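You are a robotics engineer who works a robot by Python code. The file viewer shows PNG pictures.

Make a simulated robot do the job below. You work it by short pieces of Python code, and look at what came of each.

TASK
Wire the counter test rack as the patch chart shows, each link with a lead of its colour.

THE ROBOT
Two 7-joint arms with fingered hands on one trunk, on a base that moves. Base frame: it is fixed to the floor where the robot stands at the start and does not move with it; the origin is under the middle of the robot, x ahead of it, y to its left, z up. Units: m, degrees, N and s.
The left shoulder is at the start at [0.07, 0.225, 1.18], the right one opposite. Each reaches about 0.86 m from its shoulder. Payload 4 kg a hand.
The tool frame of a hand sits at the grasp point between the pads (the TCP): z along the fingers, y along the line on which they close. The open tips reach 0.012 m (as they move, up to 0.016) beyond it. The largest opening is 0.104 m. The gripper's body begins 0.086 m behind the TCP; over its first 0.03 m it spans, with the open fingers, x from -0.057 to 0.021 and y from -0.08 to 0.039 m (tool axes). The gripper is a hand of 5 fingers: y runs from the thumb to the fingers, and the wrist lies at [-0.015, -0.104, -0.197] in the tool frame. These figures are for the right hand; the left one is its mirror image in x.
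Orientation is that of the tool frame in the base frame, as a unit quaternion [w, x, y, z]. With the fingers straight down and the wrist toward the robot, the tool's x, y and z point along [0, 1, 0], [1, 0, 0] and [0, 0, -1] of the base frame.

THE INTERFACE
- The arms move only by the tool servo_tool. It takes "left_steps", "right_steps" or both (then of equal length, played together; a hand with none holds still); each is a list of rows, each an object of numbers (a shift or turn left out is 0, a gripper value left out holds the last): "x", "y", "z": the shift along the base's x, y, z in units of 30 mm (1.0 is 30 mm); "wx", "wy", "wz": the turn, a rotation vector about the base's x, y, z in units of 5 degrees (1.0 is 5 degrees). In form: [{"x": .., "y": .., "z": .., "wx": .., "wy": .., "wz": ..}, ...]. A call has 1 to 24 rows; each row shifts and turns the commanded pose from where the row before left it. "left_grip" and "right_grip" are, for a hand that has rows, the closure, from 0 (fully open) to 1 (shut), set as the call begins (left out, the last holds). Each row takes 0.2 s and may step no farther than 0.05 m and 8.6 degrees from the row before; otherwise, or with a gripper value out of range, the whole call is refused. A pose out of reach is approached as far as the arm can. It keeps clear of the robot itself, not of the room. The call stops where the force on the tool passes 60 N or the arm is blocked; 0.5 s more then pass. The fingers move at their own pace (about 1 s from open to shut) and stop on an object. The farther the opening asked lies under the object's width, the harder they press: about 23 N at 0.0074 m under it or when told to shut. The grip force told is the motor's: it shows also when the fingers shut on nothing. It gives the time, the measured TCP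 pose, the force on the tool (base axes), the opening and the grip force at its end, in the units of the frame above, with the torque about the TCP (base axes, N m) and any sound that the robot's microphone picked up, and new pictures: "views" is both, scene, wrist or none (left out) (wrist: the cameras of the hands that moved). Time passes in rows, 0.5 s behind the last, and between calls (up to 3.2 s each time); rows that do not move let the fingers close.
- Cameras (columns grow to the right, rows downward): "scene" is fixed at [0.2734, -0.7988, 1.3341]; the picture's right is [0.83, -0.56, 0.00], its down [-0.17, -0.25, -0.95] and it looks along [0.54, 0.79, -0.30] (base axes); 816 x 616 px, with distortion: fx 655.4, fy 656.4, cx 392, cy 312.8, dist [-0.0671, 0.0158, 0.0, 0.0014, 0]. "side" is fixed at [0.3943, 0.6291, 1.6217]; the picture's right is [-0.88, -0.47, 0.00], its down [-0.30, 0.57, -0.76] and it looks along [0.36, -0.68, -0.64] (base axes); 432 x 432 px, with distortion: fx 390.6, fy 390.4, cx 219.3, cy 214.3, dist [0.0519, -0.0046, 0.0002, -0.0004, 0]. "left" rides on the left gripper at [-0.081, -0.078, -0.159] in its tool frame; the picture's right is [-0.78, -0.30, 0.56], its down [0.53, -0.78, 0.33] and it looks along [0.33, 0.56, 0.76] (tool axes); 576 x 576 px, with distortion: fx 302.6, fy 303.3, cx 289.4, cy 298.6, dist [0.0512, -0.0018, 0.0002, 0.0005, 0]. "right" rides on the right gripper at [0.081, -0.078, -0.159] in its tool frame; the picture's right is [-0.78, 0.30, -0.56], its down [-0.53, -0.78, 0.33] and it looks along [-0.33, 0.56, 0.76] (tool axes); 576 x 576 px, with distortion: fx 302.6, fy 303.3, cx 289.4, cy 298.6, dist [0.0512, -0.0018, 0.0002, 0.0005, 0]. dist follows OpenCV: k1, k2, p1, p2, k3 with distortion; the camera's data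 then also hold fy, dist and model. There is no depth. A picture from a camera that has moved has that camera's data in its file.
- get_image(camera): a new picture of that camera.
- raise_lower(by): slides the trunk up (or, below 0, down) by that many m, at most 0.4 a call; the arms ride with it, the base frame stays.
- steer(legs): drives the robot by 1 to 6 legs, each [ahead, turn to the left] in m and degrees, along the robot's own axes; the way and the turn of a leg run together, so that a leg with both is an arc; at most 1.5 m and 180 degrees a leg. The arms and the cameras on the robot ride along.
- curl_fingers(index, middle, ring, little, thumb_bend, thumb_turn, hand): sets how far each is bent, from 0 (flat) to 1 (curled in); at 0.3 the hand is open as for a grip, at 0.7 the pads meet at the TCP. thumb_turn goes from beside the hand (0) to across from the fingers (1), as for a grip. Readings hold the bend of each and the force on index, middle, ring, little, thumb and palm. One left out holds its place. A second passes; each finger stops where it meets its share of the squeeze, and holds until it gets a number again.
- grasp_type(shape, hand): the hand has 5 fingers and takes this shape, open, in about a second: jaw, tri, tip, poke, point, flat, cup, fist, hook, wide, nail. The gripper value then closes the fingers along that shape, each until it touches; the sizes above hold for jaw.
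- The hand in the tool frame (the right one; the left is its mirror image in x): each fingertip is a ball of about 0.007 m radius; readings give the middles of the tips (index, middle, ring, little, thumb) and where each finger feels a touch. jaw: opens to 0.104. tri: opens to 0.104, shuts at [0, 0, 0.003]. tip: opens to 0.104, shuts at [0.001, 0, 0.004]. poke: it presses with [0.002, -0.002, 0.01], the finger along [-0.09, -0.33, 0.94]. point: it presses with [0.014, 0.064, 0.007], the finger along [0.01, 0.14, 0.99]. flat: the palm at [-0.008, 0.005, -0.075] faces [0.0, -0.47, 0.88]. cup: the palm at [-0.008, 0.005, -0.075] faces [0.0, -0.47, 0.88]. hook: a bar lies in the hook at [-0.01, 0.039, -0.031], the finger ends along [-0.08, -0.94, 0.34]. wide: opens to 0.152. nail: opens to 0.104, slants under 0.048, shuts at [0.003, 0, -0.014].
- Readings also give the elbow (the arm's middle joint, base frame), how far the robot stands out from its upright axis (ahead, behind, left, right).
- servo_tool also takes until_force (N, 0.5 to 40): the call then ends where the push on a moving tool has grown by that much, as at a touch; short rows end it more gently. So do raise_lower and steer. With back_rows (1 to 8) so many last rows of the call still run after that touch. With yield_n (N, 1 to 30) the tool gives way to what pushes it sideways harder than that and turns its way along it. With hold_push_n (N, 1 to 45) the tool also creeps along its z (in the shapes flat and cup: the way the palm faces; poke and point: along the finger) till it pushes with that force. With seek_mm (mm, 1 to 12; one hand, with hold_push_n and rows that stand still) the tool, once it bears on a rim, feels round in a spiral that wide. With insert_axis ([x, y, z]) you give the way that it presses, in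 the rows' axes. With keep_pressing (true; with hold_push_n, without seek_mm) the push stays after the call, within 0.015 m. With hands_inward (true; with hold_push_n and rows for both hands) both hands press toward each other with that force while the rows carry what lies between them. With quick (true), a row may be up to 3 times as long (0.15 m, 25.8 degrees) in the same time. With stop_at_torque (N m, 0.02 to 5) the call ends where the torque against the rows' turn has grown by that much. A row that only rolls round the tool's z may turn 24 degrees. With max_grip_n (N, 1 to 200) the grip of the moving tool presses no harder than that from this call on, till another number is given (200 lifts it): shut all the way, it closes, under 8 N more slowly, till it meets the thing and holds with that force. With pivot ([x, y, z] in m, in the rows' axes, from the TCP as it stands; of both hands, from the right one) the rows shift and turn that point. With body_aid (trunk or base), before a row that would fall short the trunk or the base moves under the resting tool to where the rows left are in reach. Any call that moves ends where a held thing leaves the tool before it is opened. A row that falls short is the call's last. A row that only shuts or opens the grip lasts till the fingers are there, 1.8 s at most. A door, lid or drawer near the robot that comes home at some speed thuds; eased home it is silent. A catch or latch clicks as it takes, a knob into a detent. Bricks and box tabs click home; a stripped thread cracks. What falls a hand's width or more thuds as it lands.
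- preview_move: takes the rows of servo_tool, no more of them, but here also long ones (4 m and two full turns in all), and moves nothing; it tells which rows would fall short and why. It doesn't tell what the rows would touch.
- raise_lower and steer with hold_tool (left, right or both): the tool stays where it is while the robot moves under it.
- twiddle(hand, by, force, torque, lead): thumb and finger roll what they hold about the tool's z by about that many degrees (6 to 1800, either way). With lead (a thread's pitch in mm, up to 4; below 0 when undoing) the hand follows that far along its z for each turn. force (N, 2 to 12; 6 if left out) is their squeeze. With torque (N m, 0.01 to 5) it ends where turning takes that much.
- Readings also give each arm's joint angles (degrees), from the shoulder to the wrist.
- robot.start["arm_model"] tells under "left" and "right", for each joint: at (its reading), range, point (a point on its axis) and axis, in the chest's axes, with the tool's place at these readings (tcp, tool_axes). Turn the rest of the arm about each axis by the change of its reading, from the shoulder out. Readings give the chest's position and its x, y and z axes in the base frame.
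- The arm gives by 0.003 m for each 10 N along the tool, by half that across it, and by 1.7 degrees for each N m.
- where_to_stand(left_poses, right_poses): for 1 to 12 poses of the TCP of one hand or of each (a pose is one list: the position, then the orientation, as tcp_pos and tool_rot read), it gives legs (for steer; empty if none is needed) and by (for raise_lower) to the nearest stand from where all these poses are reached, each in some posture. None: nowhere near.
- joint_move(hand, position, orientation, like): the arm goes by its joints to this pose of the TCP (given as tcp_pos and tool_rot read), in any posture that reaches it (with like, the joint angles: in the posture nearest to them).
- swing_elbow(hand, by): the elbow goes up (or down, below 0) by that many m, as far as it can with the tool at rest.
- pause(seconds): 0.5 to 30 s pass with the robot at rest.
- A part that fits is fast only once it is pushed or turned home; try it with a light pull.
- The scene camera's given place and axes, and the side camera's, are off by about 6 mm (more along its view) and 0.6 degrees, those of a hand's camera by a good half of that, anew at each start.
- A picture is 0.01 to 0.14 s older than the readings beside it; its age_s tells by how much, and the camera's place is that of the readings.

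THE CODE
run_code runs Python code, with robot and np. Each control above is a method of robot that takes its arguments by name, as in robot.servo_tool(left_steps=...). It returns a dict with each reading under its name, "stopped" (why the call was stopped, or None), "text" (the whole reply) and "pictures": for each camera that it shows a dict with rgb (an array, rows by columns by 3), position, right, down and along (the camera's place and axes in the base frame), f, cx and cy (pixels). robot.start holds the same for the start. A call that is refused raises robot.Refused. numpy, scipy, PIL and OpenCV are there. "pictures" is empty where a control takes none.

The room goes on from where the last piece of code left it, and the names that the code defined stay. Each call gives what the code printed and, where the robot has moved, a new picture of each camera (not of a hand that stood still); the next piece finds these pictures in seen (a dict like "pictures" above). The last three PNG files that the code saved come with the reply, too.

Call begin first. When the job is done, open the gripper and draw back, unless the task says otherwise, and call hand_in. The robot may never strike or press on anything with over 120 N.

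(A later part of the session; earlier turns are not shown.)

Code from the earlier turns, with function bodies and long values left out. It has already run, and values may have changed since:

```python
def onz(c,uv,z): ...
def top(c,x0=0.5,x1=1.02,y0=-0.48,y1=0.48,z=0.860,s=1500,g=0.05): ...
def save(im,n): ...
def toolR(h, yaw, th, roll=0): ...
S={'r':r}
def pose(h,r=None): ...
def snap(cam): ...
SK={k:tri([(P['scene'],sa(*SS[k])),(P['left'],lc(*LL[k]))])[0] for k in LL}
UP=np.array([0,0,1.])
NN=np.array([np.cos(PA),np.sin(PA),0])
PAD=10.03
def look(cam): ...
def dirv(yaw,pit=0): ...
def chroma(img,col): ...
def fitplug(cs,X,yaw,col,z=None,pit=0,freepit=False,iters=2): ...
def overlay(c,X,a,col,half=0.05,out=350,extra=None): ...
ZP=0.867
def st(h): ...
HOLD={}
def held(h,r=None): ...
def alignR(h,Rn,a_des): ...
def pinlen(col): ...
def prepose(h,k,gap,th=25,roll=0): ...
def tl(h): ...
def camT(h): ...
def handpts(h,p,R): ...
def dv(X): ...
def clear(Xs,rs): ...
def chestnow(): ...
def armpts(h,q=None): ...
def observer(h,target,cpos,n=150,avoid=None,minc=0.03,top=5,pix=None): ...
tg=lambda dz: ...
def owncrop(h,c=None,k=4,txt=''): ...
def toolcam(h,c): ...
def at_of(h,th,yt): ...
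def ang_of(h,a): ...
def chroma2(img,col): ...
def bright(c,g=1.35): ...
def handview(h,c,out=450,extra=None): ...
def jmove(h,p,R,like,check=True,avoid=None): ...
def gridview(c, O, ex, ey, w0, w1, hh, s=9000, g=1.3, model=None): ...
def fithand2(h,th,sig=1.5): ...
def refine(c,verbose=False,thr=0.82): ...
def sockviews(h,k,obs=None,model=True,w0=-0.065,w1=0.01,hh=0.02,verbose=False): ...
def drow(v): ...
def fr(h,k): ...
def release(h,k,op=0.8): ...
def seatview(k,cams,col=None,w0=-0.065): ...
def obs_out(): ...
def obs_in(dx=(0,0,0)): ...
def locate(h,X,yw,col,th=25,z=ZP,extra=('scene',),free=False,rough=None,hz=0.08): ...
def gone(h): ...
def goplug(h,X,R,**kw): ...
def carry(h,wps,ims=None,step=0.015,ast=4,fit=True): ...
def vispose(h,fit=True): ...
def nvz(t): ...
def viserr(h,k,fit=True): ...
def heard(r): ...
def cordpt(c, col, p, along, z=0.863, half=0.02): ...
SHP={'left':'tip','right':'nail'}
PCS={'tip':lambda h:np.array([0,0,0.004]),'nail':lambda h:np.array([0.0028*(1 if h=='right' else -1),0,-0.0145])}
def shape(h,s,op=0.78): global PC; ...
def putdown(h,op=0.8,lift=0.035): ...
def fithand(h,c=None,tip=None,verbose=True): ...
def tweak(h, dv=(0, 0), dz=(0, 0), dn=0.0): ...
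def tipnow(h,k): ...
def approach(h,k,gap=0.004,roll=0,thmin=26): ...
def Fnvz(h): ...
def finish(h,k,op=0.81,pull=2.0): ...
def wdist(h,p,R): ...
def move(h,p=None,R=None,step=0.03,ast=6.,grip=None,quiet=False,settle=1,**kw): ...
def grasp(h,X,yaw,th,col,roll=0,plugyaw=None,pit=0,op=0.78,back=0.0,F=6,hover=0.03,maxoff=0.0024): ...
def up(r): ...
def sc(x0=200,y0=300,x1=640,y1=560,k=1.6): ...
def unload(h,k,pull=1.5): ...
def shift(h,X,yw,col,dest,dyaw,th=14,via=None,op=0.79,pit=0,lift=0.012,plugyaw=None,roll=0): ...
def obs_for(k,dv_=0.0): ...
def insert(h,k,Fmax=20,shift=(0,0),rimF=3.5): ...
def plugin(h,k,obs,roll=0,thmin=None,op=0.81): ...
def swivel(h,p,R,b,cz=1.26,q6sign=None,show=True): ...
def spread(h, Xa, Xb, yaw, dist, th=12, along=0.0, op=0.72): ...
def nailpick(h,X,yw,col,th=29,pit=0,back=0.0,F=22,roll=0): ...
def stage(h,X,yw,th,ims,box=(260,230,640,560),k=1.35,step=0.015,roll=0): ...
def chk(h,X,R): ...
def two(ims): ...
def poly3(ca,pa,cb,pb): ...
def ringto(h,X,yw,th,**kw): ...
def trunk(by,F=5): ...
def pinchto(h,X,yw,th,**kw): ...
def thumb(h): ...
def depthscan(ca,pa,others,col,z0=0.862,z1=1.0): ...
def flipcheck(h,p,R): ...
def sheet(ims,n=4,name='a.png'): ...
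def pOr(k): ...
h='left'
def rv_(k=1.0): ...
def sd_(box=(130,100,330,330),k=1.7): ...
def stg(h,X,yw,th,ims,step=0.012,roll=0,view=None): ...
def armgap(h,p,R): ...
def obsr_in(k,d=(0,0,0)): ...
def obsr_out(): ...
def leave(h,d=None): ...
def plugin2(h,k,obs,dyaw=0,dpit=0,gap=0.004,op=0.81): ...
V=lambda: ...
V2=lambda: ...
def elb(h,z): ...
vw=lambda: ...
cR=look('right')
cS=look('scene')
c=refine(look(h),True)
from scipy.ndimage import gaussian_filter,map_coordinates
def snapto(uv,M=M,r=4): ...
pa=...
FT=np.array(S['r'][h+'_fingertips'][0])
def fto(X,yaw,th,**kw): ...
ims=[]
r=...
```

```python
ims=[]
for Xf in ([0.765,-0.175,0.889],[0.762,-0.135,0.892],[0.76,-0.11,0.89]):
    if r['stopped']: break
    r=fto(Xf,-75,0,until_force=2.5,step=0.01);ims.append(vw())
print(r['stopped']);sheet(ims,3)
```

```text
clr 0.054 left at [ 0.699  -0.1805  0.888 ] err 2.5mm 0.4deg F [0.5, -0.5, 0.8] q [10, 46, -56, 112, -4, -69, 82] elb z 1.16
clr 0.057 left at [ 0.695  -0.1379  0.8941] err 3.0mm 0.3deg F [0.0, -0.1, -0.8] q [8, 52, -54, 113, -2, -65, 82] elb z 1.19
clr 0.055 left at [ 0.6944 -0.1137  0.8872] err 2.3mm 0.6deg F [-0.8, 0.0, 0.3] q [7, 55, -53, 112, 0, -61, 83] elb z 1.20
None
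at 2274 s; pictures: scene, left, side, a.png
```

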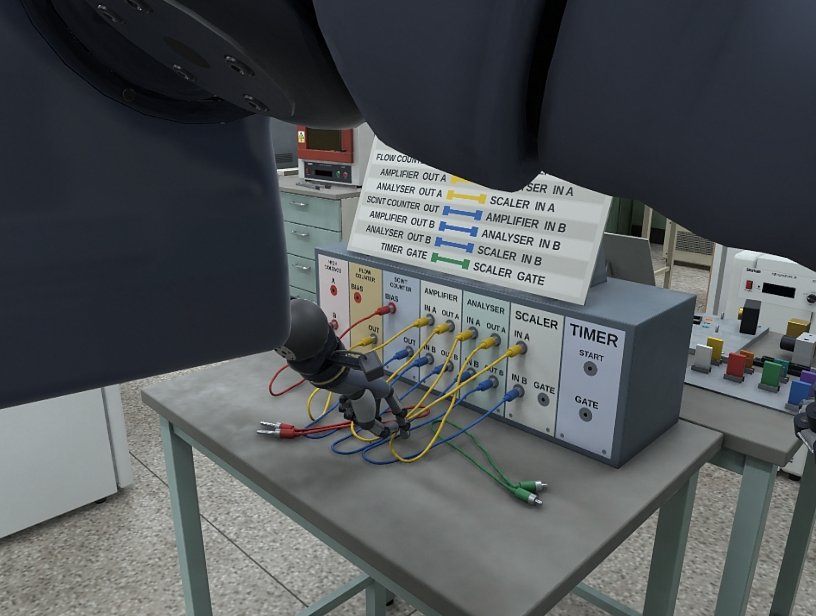

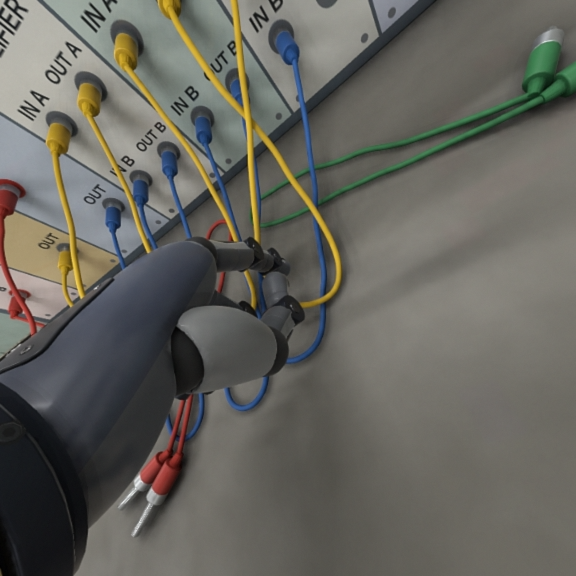

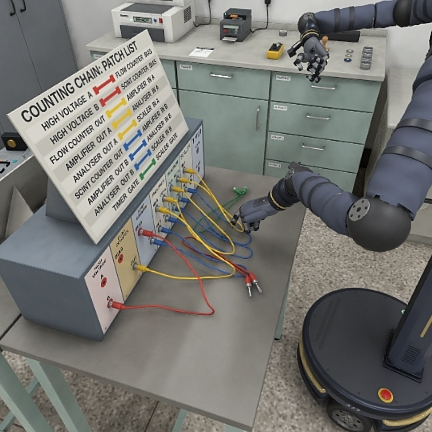

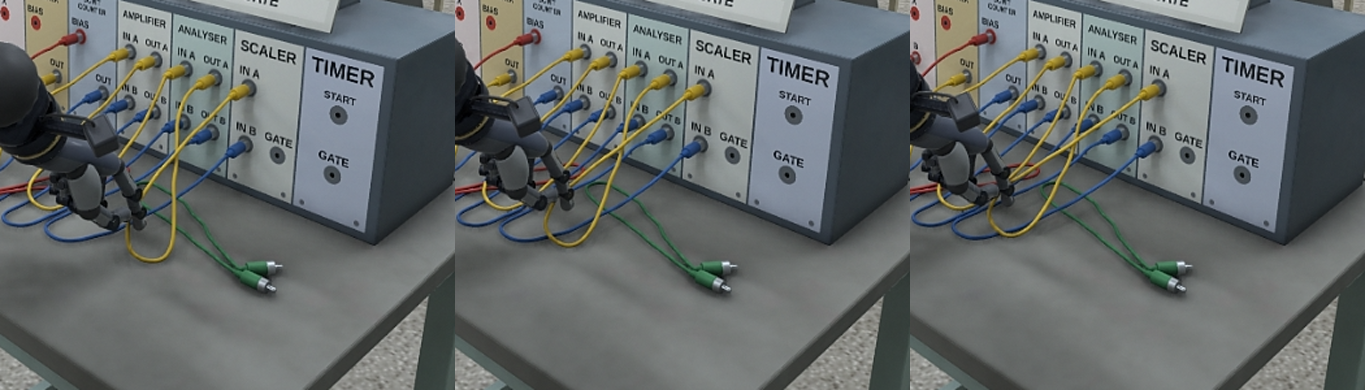

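```python
r=fto([0.757,-0.112,0.97],-75,0,until_force=2.5,step=0.012)
move(h,[0.76,-0.2,1.0],toolR(h,-80,15));shape(h,'tip')
move(h,[0.80,-0.225,0.95],toolR(h,-70,15))
c=refine(look(h),True);save(top(c,0.72,0.98,-0.40,-0.1,s=3000),'a.png')
```

```text
clr 0.135 left at [ 0.6902 -0.1158  0.9692] err 1.1mm 0.2deg F [0.4, -0.1, 0.0] q [10, 63, -50, 126, 8, -70, 81] elb z 1.24
left at [ 0.7622 -0.2001  1.0005] err 2.3mm 0.5deg F [-0.1, -0.5, -0.5] q [20, 53, -48, 119, 19, -61, 76] elb z 1.21
left at [ 0.7971 -0.225   0.949 ] err 3.1mm 0.2deg F [-0.2, 0.2, -0.3] q [20, 40, -50, 107, 8, -65, 82] elb z 1.16
refine left ['CG', 'TS', 'TG'] [0.4 1.4 1. ] [ 0.02 -0.06  0.04] before 2.66 after 0.03
at 2283 s; pictures: scene, left, side, a.png
```

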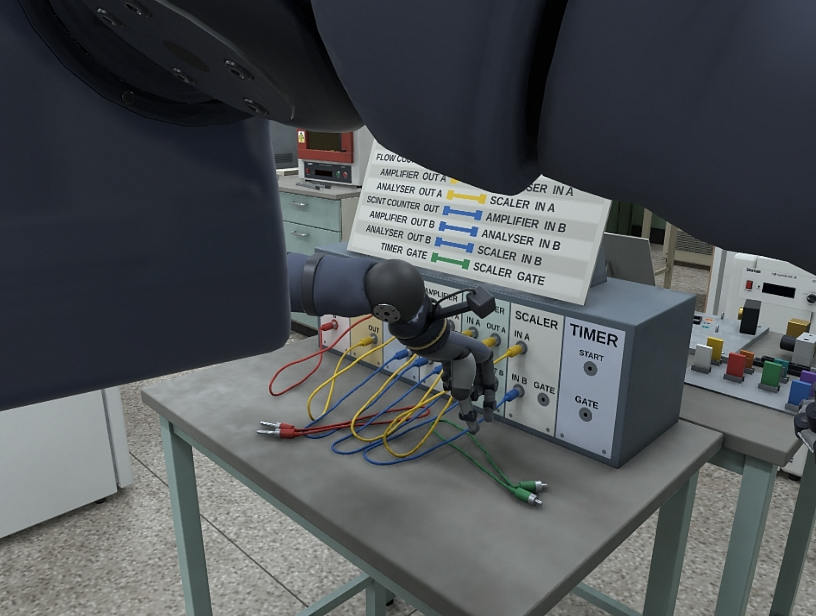

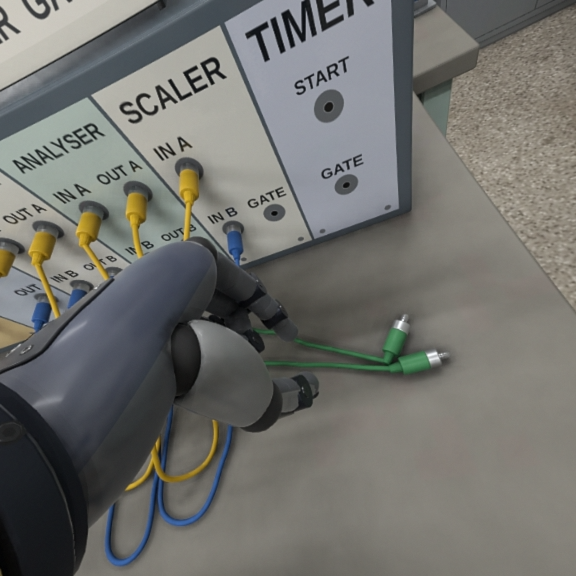

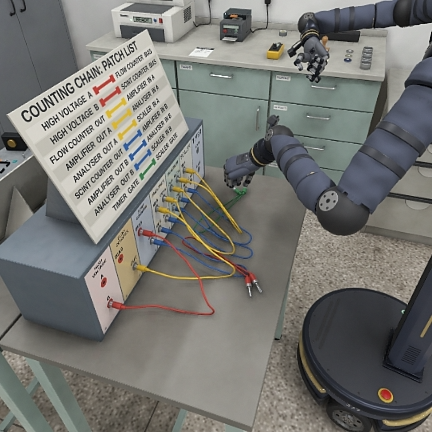

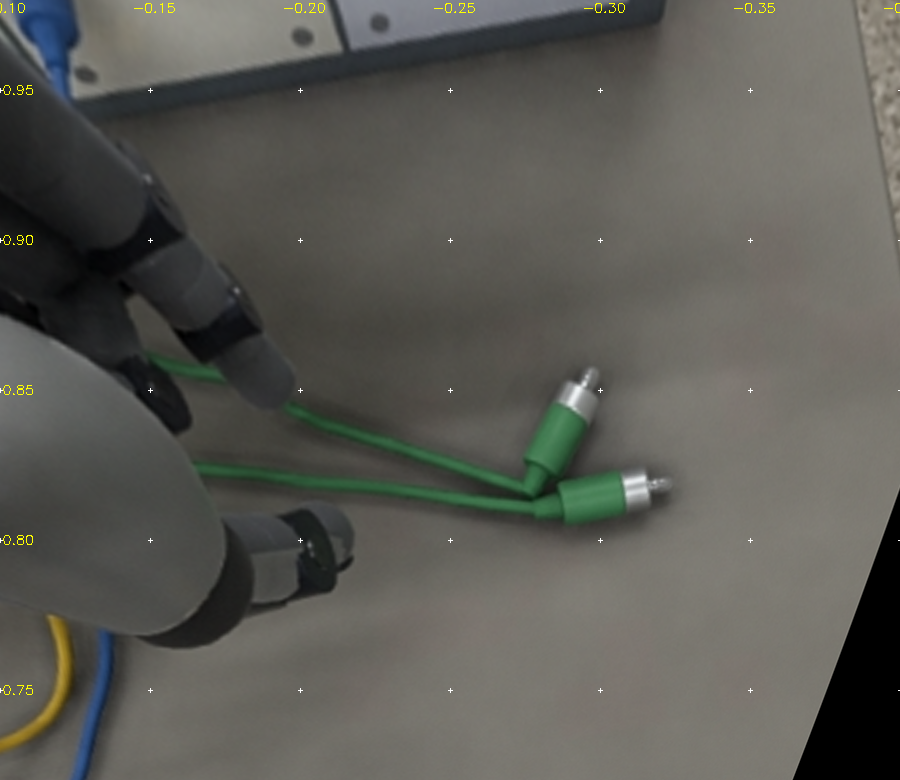

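```python
XG1,y1,_,e1=fitplug([c],[0.832,-0.283,ZP],-30,'green',z=ZP);XG2,y2,_,e2=fitplug([c],[0.813,-0.294,ZP],-81,'green',z=ZP);print(XG1,y1,e1,XG2,y2,e2)
sheet([overlay(bright(c,1.15),XG1,dirv(y1),'green',half=0.06,out=400),overlay(bright(c,1.15),XG2,dirv(y2),'green',half=0.06,out=400)],2)
for bk in (0.006,0.009,0.011):
    I=XG2+dirv(y2)*bk+dirv(y2+90)*0.0168;u=I-XG1;print(bk,np.cross(dirv(y1),u)[2],u@dirv(y1))
```

```text
[ 0.8293 -0.2846  0.867 ] -27.92481549466203 0.364291830429155 [ 0.812  -0.2962  0.867 ] -83.26548705572101 0.30964977146836997
0.006 -0.013705425807651678 0.007426497025281639
0.009 -0.01617306962297487 0.00913258436205456
0.011 -0.01781816549985703 0.010269975919903192
at 2283 s; pictures: a.png
```

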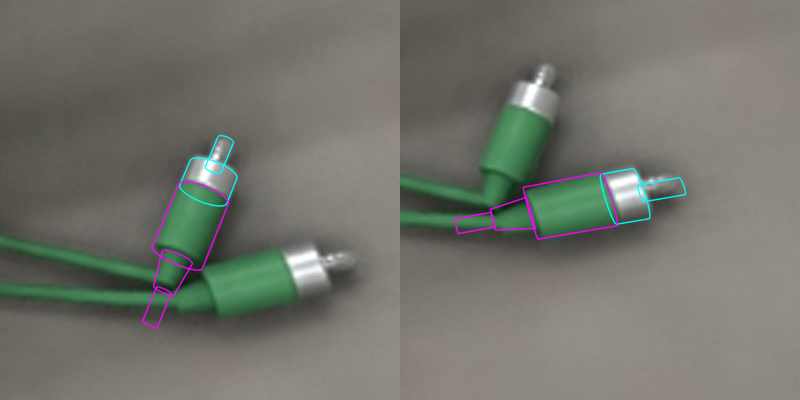

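```python
print(pinlen('green'),pinlen('blue'),pinlen('red'))
trunk(-0.05)
ok=grasp(h,XG2,y2,14,'green',op=0.805,back=-0.009,F=6,maxoff=0.003);print(ok)
if ok:
    ok=carry(h,[(XG2+[-0.004,0,0.010],toolR(h,y2,14)),(np.array([0.735,-0.315,0.878]),toolR(h,-85,14))],step=0.015,ast=6,fit=False)
    if ok: res=putdown(h);print(res)
```

```text
0.028 0.028 0.048
pinch-aim mm [-0.1 -0.8  1.9]
t 2293.9 gap 18.1 gF 0.1 ff [0.0, 0.0, 0.0, 0.0, 2.1] F [-0.39, 0.58, 2.73] tips [-0.5, 17.3, 3.5] [0.2, -18.3, 3.2] touch ['--', [5.4, -20.0, 12.3]]
t 2295.2 gap 6.5 gF 6.6 ff [7.1, 0.0, 0.0, 0.0, 8.1] F [-0.81, 0.31, 2.44] tips [-0.6, 9.7, 5.1] [0.3, -14.1, 3.2] touch [[-1.3, 6.0, 4.9], [1.5, -10.0, 5.0]]
th 14.2 off 1.7
True
   at [ 0.809 -0.297  0.875] F [-1.   0.6 -0.3] gF 3.3 gap 0.0042 q [26, 31, -57, 98, 10, -60, 72]
   at [ 0.734 -0.313  0.879] F [ 0.9  0.2 -1. ] gF 3.2 gap 0.0056 q [19, 34, -59, 111, 2, -65, 77]
(array([ 0.7348, -0.314 ,  0.8674]), np.float64(-85.1037872461032))
at 2303 s; pictures: scene, right, left, side
```

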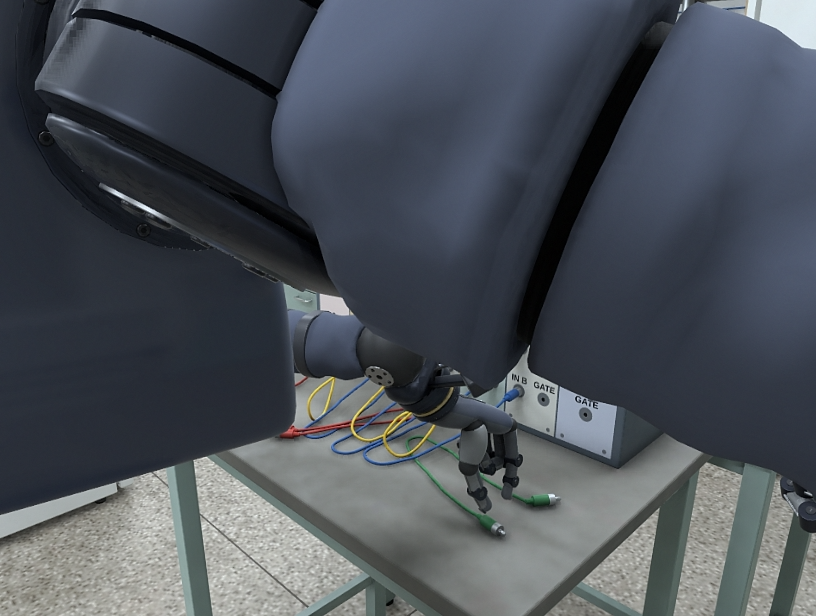

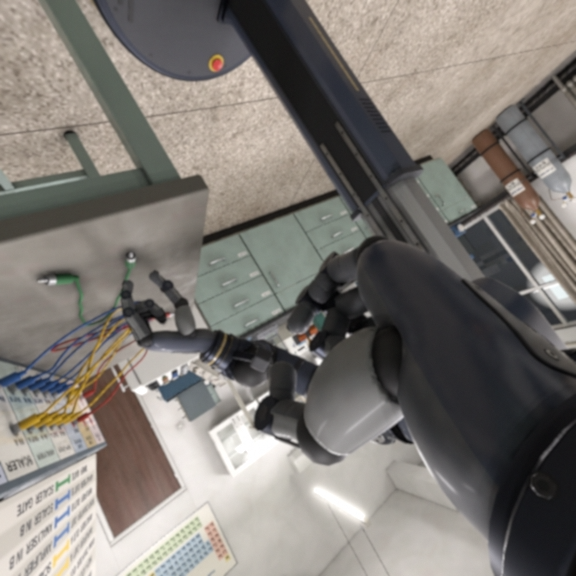

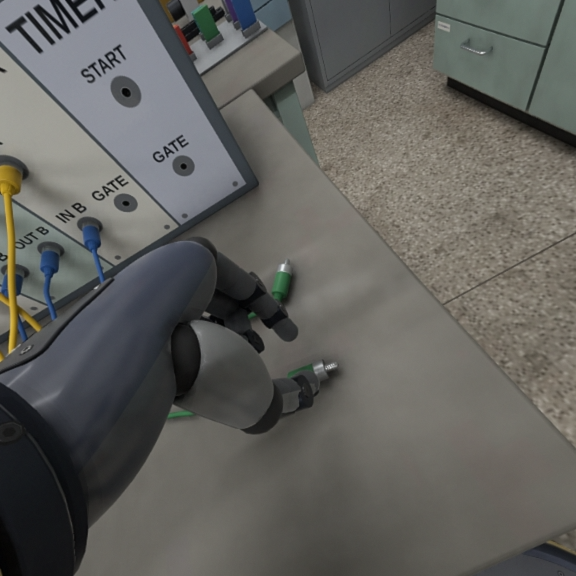

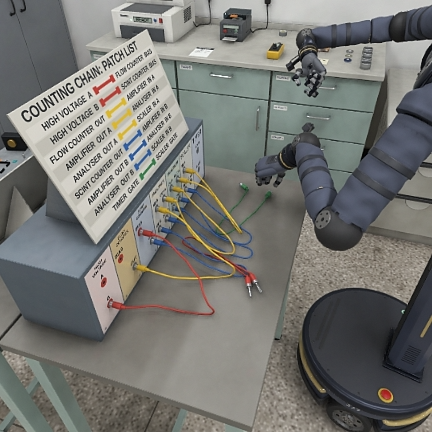

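```python
XG2=res[0]
p,R=pose(h);move(h,p+UP*0.03,R,quiet=True);shape(h,'nail')
X,yw,pt,ims=locate(h,[0.82,-0.305,ZP],-25,'green',th=27,extra=(),rough=-35);sheet(ims,2);print(S['r'][h+'_joint angles'],S['r'][h+'_elbow'])
```

```text
plug [ 0.8208 -0.3163  0.867 ] yaw -26.8 pit 0.0 rms 0.23 d 0.146 v -0.281
[11.1, 21.0, -45.6, 112.0, -19.5, -89.7, 110.6] [0.4373, -0.0698, 1.045]
at 2309 s; pictures: scene, left, side, a.png
```

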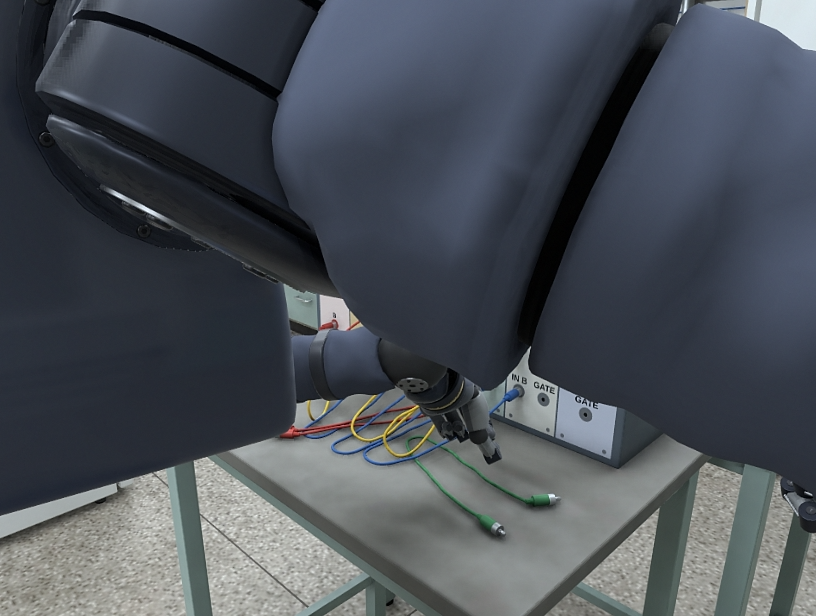

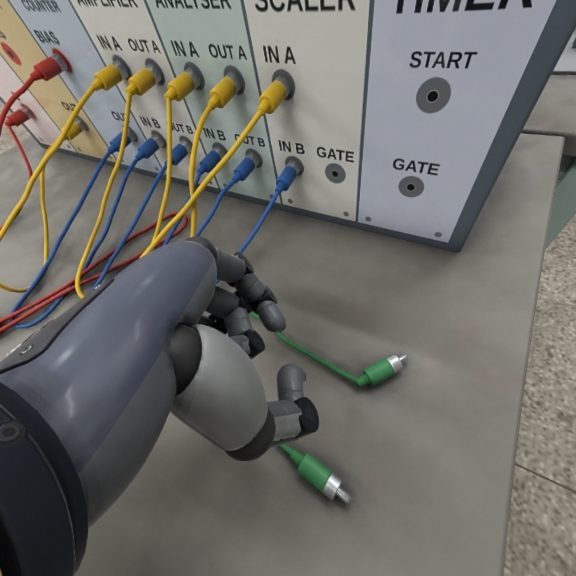

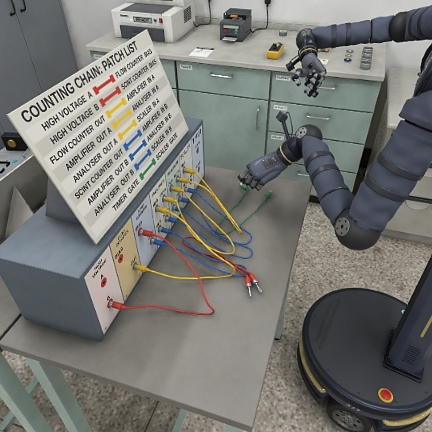

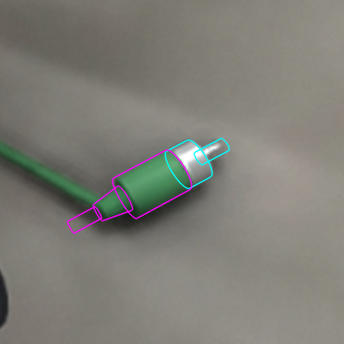

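```python
elb(h,1.11)
ok=nailpick(h,X,yw,'green',th=27);print(ok)
if ok: sheet([owncrop(h,snap(h))],1)
```

```text
elbow [0.5236, -0.0101, 1.1136] [33, 33, -73, 112, -4, -95, 134]
pinch-aim mm [-1.1 -1.7  1.3]
t 2316.8 gap 22.7 gF 0.0 ff [0.1, 0.0, 0.0, 0.0, 1.6] F [0.36, 0.07, 4.53] tips [-3.2, 18.9, -13.7] [-3.6, -19.1, -14.5] touch ['--', [1.1, -20.6, -7.2]]
t 2318.4 gap 9.4 gF 3.1 ff [3.9, 0.1, 0.0, 0.0, 3.1] F [0.01, 0.02, 1.49] tips [-2.8, 10.8, -13.0] [-3.5, -15.1, -15.3] touch [[-2.3, 8.4, -12.1], [-3.0, -8.0, -13.9]]
th 27.2 off 1.1
   at [ 0.82  -0.314  0.88 ] F [-0.8  0.1  0.1] gF 2.9 gap 0.009 q [34, 18, -73, 87, -7, -90, 140]
t 2320.5 gap 8.5 gF 10.3 ff [8.5, 0.0, 0.1, 0.0, 8.5] F [-0.19, 0.08, 0.07] tips [-3.3, 9.9, -13.1] [-3.3, -12.8, -14.9] touch [[-3.3, 5.2, -14.4], [-2.0, -8.0, -14.8]]
True
at 2321 s; pictures: scene, left, side, a.png
```

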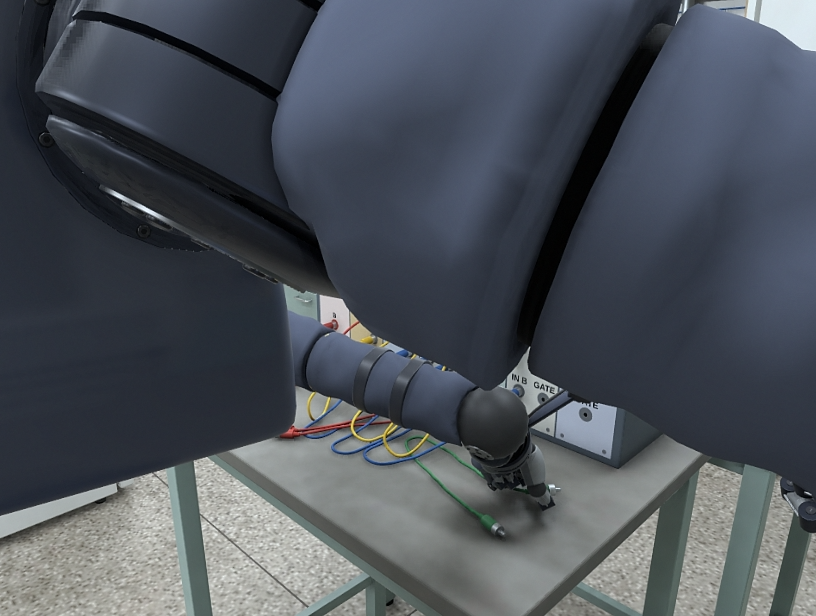

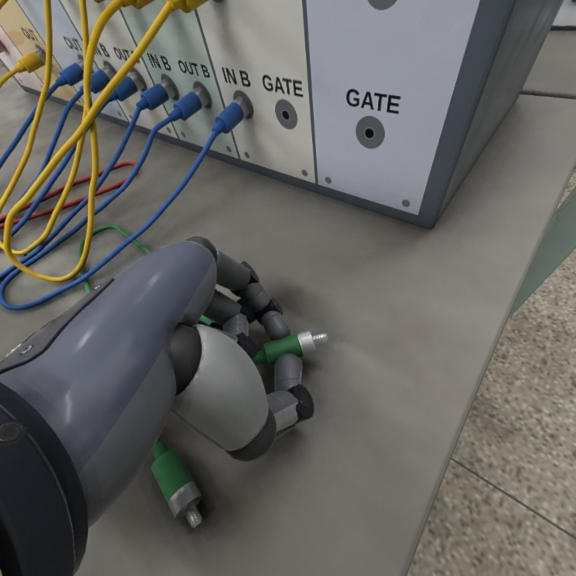

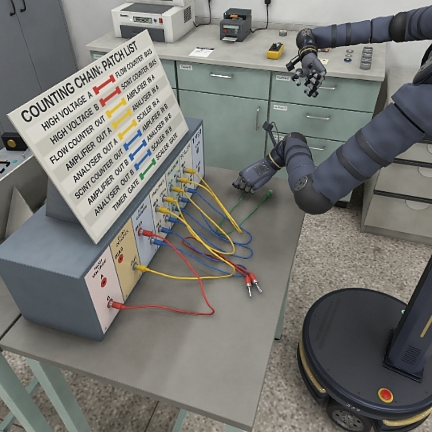

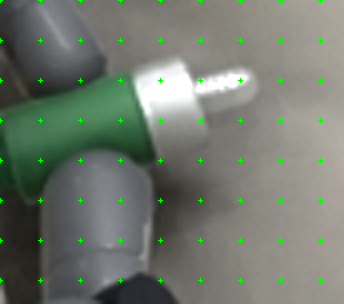

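```python
k='CG';ims=[];th=HOLD[h]['th0'];Xe=SK[k]-NN*0.06
ok=stg(h,[0.845,-0.29,0.925],-18,th,ims) and stg(h,[0.875,-0.245,0.93],0,th,ims) and stg(h,Xe,PAD,th,ims)
if ok and obsr_in(k): sheet(sockviews(h,k,'right',w0=-0.09),1)
```

```text
clr 0.038 wd 0.48   at [ 0.846 -0.291  0.925] F [0.4 0.2 0. ] gF 10.2 gap 0.0081 q [37, 18, -68, 89, -4, -98, 140]
clr 0.043 wd 0.52   at [ 0.874 -0.244  0.93 ] F [-0.5  0.3 -0.5] gF 9.7 gap 0.008 q [39, 14, -60, 78, -4, -104, 146]
clr 0.039 wd 0.55   at [ 0.89  -0.206  0.927] F [-0.1  0.5  0.5] gF 10.0 gap 0.0077 q [41, 13, -57, 71, -2, -104, 150]
(True, 0.09, 0.062, [54, 18, -73, 42, 128, -85, 132])
right at [ 0.8397 -0.5091  0.9842] err 5.6mm 0.3deg F [-0.3, 0.3, 0.0] q [57, 25, -70, 39, 128, -96, 128] elb z 1.19
right at [ 0.8206 -0.4112  0.9511] err 5.2mm 0.3deg F [0.4, 0.4, -0.9] q [54, 17, -73, 42, 127, -85, 132] elb z 1.17
model tip n,v,z mm [-29.8  -0.    2.2] yaw 0.1 pitch 0.2
at 2334 s; pictures: scene, right, left, side, a.png
```

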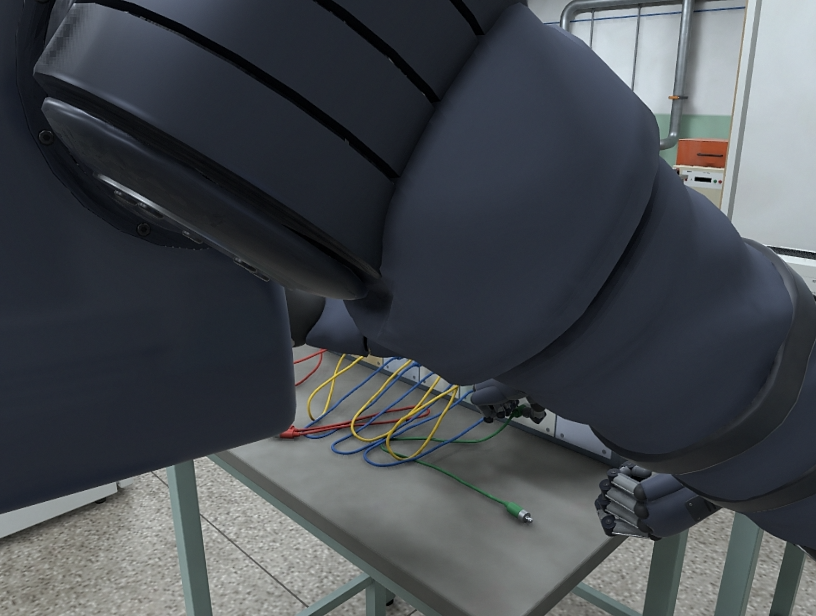

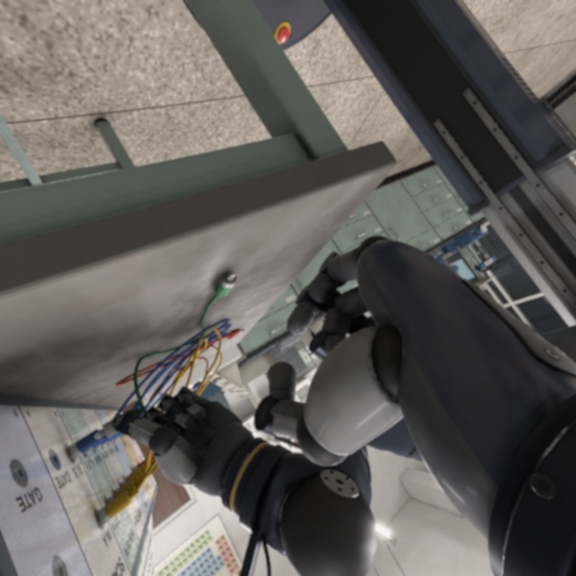

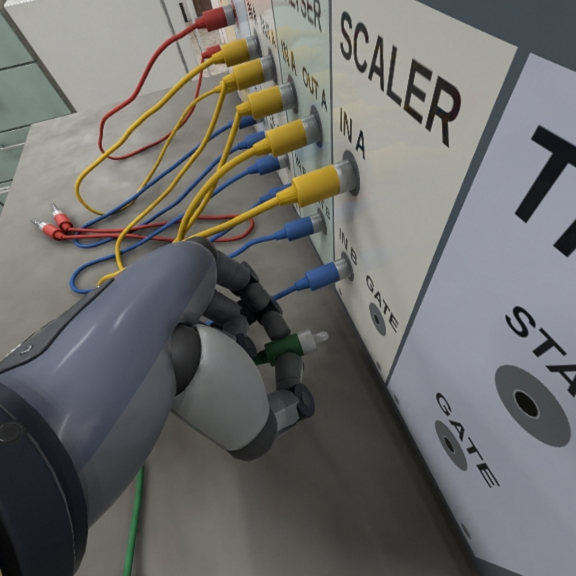

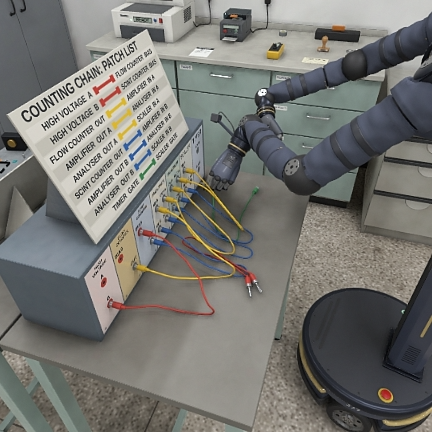

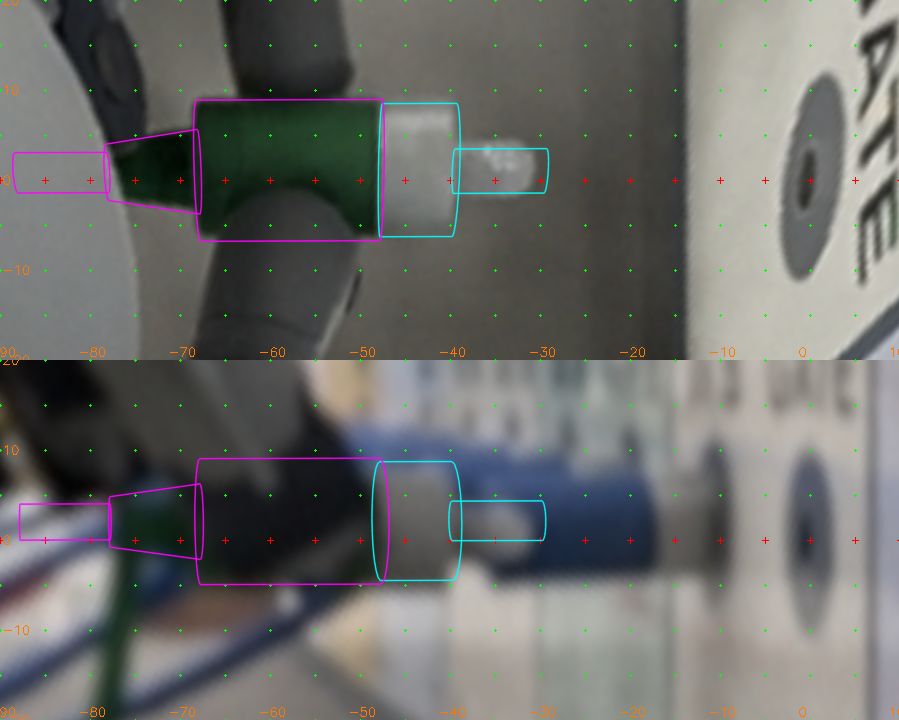

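```python
tweak(h,dv=(0.3,0),dz=(-0.8,-0.4),dn=-0.6)
ok=plugin2(h,k,'right',dyaw=0,dpit=0,op=0.82);print(ok)
```

```text
now th 27.7 yt 0.7 off 1.7 y -0.6
seated clearances [1, 2, 19, 40, 58, 58, 26, 75, 21, 31, 42, 71, 10]
model tip n,v,z mm [-2.6 -1.3  0.9] yaw -0.1 pitch 0.2
   >> heard: snap
-3.0(-0.6,-0.2)/0.0 -3.1(0.2,-1.1)/-0.4 -0.8(-1.3,0.7)/0.1 -1.0(0.8,-0.0)/0.7 0.9(-0.2,0.3)/2.0 2.1(1.5,-0.7)/3.4 3.1(0.2,-0.1)/4.1 3.7(-0.2,-1.5)/7.0 4.7(0.9,-1.6)/8.6 5.6(0.5,0.6)/10.5 [9.6/9.2] [10.0/9.1] [10.2/11.3]
snap True F [-11.3   1.1  -2. ]
tip n,v,z [7.9 2.1 0.7] F n,v,z [ 2.1  0.2 -0.4] gF 15.0 gap 0.0072
t 2357.9 gap 18.3 gF 0.1 ff [2.2, 0.0, 0.1, 0.0, 0.0] F [-0.58, -0.65, 0.25] tips [-3.6, 14.8, -14.1] [-5.5, -17.9, -15.3] touch [[-0.4, 39.1, -15.2], '--']
True
at 2361 s; pictures: scene, left, side, a.png
```

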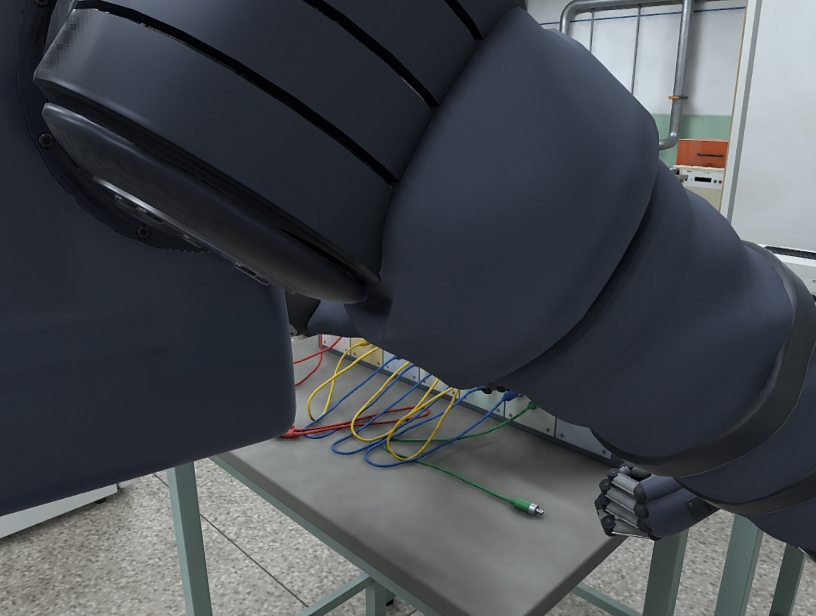

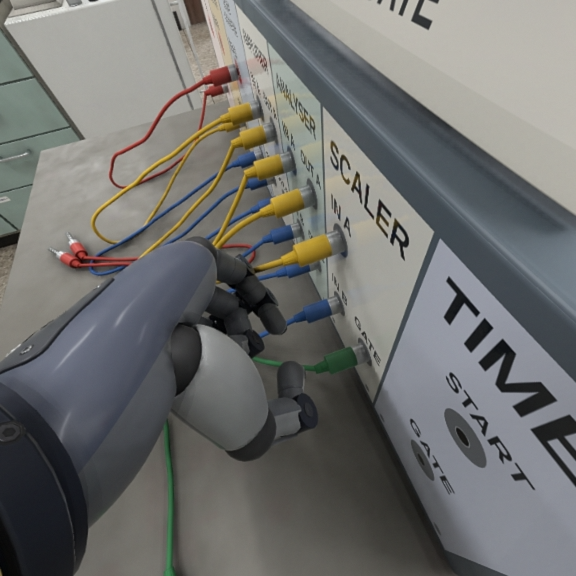

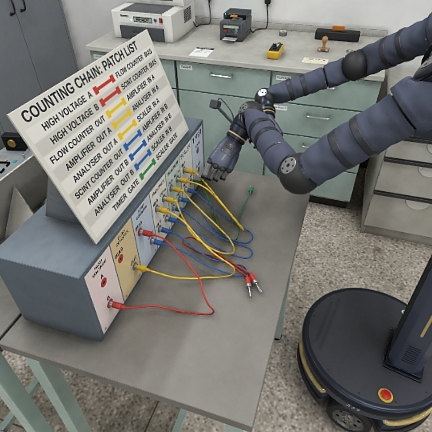

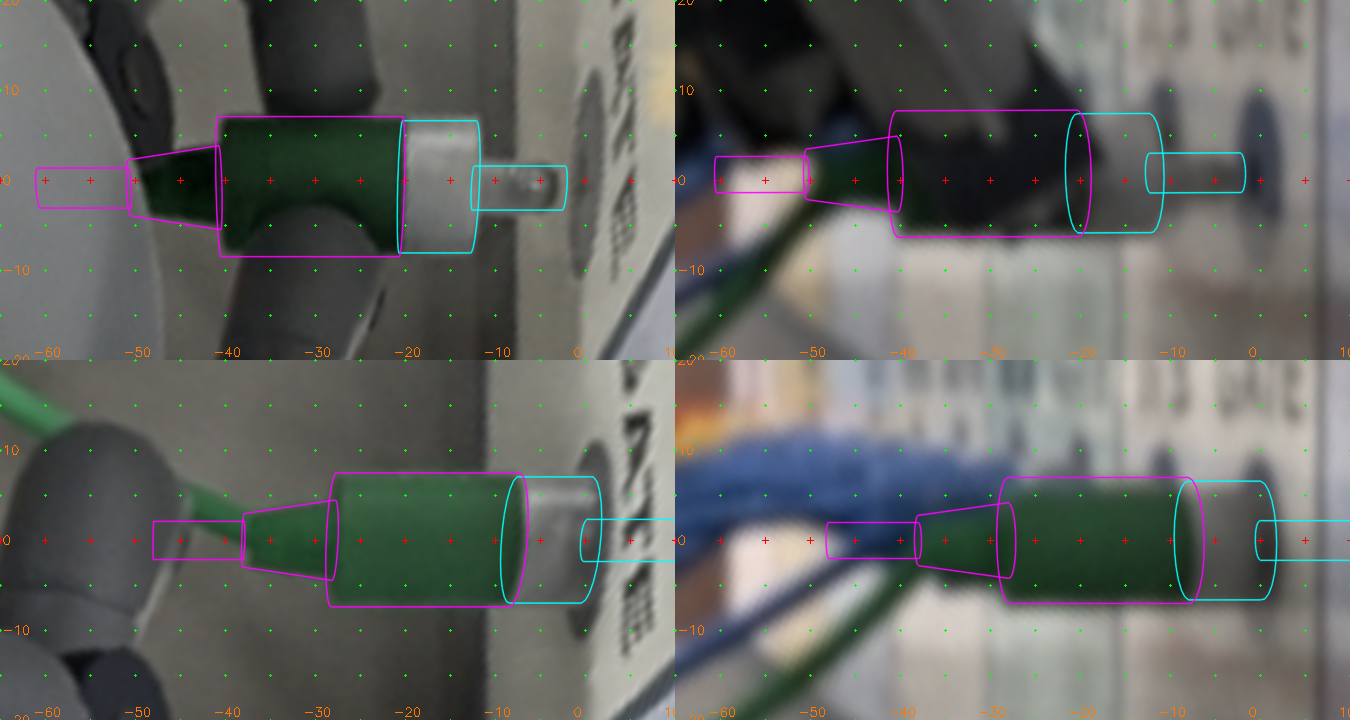

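```python
obsr_out(); leave(h)
move(h,[0.81,-0.25,0.97],toolR(h,-40,27),until_force=4)
cs_=look('scene');X0=np.ravel(onz(cs_,np.array([524.,506.]),ZP));print(X0)
X,yw,pt,ims=locate(h,X0,-70,'green',th=27,extra=());sheet(ims,2);print(S['r'][h+'_joint angles'],S['r'][h+'_elbow'])
```

```text
right at [ 0.7646 -0.6096  1.147 ] err 5.5mm 0.2deg F [-0.7, -0.2, -0.6] q [60, 56, -64, 80, 138, -97, 147] elb z 1.26
left at [ 0.807  -0.2516  0.971 ] err 3.5mm 0.1deg F [-0.8, -0.4, -1.0] q [28, 35, -58, 115, -1, -90, 118] elb z 1.11
[ 0.7961 -0.3141  0.867 ]
plug [ 0.7959 -0.3118  0.867 ] yaw -73.5 pit 0.0 rms 0.07 d 0.170 v -0.272
[27.5, 46.7, -63.4, 114.2, 6.6, -58.7, 101.8] [0.4832, 0.0529, 1.1401]
at 2371 s; pictures: scene, right, left, side, a.png
```

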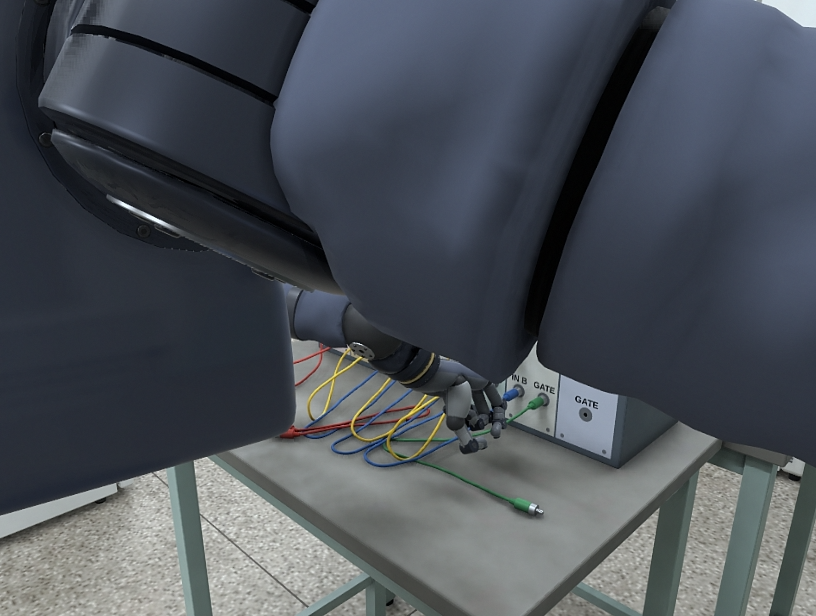

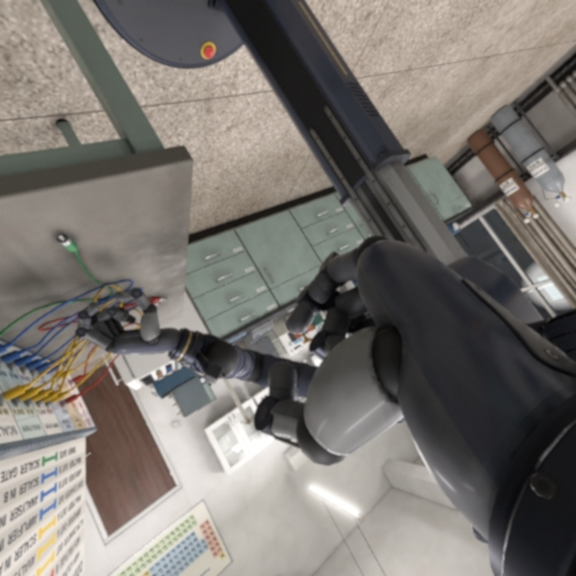

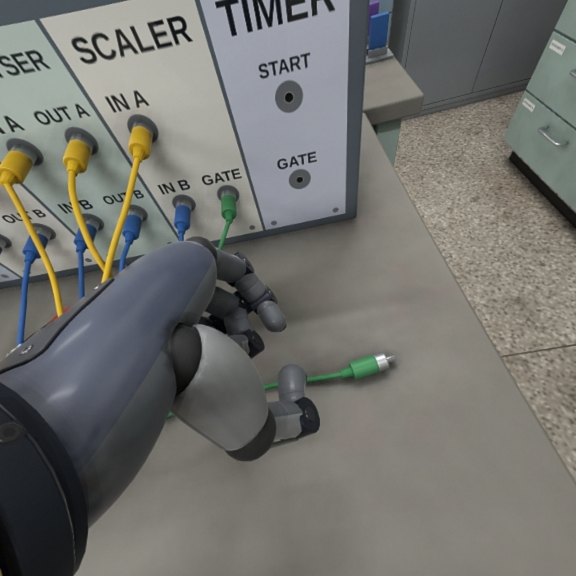

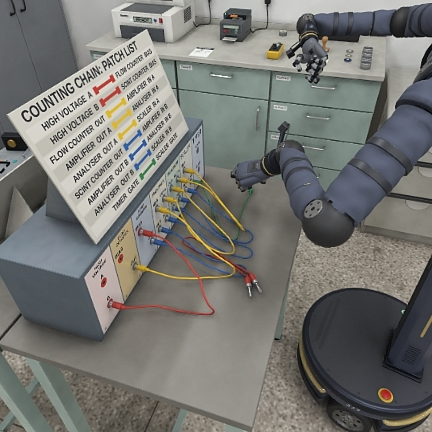

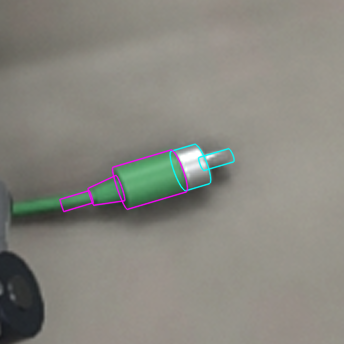

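```python
trunk(-0.03)
ok=nailpick(h,X,yw,'green',th=27);print(ok)
if ok:
    im0=owncrop(h,snap(h));k='TG';ims=[];th=HOLD[h]['th0'];Xe=SK[k]-NN*0.06
    ok=stg(h,[0.82,-0.32,0.925],-50,th,ims) and stg(h,[0.87,-0.30,0.93],-15,th,ims) and stg(h,Xe,PAD,th,ims)
    if ok and obsr_in(k): sheet(sockviews(h,k,'right',w0=-0.09),1)
```

```text
pinch-aim mm [ 1.4 -0.8  1.1]
t 2380.8 gap 23.0 gF 0.0 ff [1.2, 0.0, 0.0, 0.0, 3.3] F [0.72, -0.13, 3.77] tips [-1.6, 19.1, -13.5] [-2.6, -18.2, -14.9] touch [[2.7, 21.2, -8.6], [0.5, -22.0, -7.0]]
t 2382.1 gap 9.7 gF 5.4 ff [7.4, 0.1, 0.0, 0.0, 6.2] F [-0.06, -0.5, 3.54] tips [-3.9, 11.0, -14.4] [-2.6, -14.9, -15.8] touch [[-1.1, 8.1, -13.1], [-2.9, -9.1, -13.3]]
th 27.3 off 1.7
   at [ 0.794 -0.313  0.88 ] F [-0.3  0.2 -0.1] gF 2.9 gap 0.0086 q [28, 37, -65, 104, 4, -56, 99]
t 2384.2 gap 7.7 gF 10.1 ff [9.4, 0.0, 0.0, 0.0, 9.4] F [-0.16, 0.07, -0.33] tips [-3.8, 9.4, -12.7] [-3.0, -12.3, -15.6] touch [[-4.3, 5.8, -14.7], [-3.2, -7.8, -15.8]]
True
clr 0.039 wd 0.42   at [ 0.821 -0.319  0.925] F [-0.1  0.2 -0.1] gF 8.9 gap 0.0076 q [29, 26, -60, 105, -4, -81, 111]
clr 0.044 wd 0.49   at [ 0.87  -0.3    0.928] F [-0.8  0.8  0.2] gF 10.4 gap 0.0075 q [33, 10, -53, 86, -14, -101, 128]
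clr 0.039 wd 0.56   at [ 0.901 -0.276  0.927] F [ 0.  -0.2 -0.4] gF 10.2 gap 0.0075 q [40, -1, -46, 64, -17, -107, 142]
(True, 0.089, 0.066, [56, 25, -71, 44, 128, -92, 131])
model tip n,v,z mm [-31.2  -0.    1.7] yaw -0.0 pitch -0.1
at 2396 s; pictures: scene, right, left, side, a.png
```

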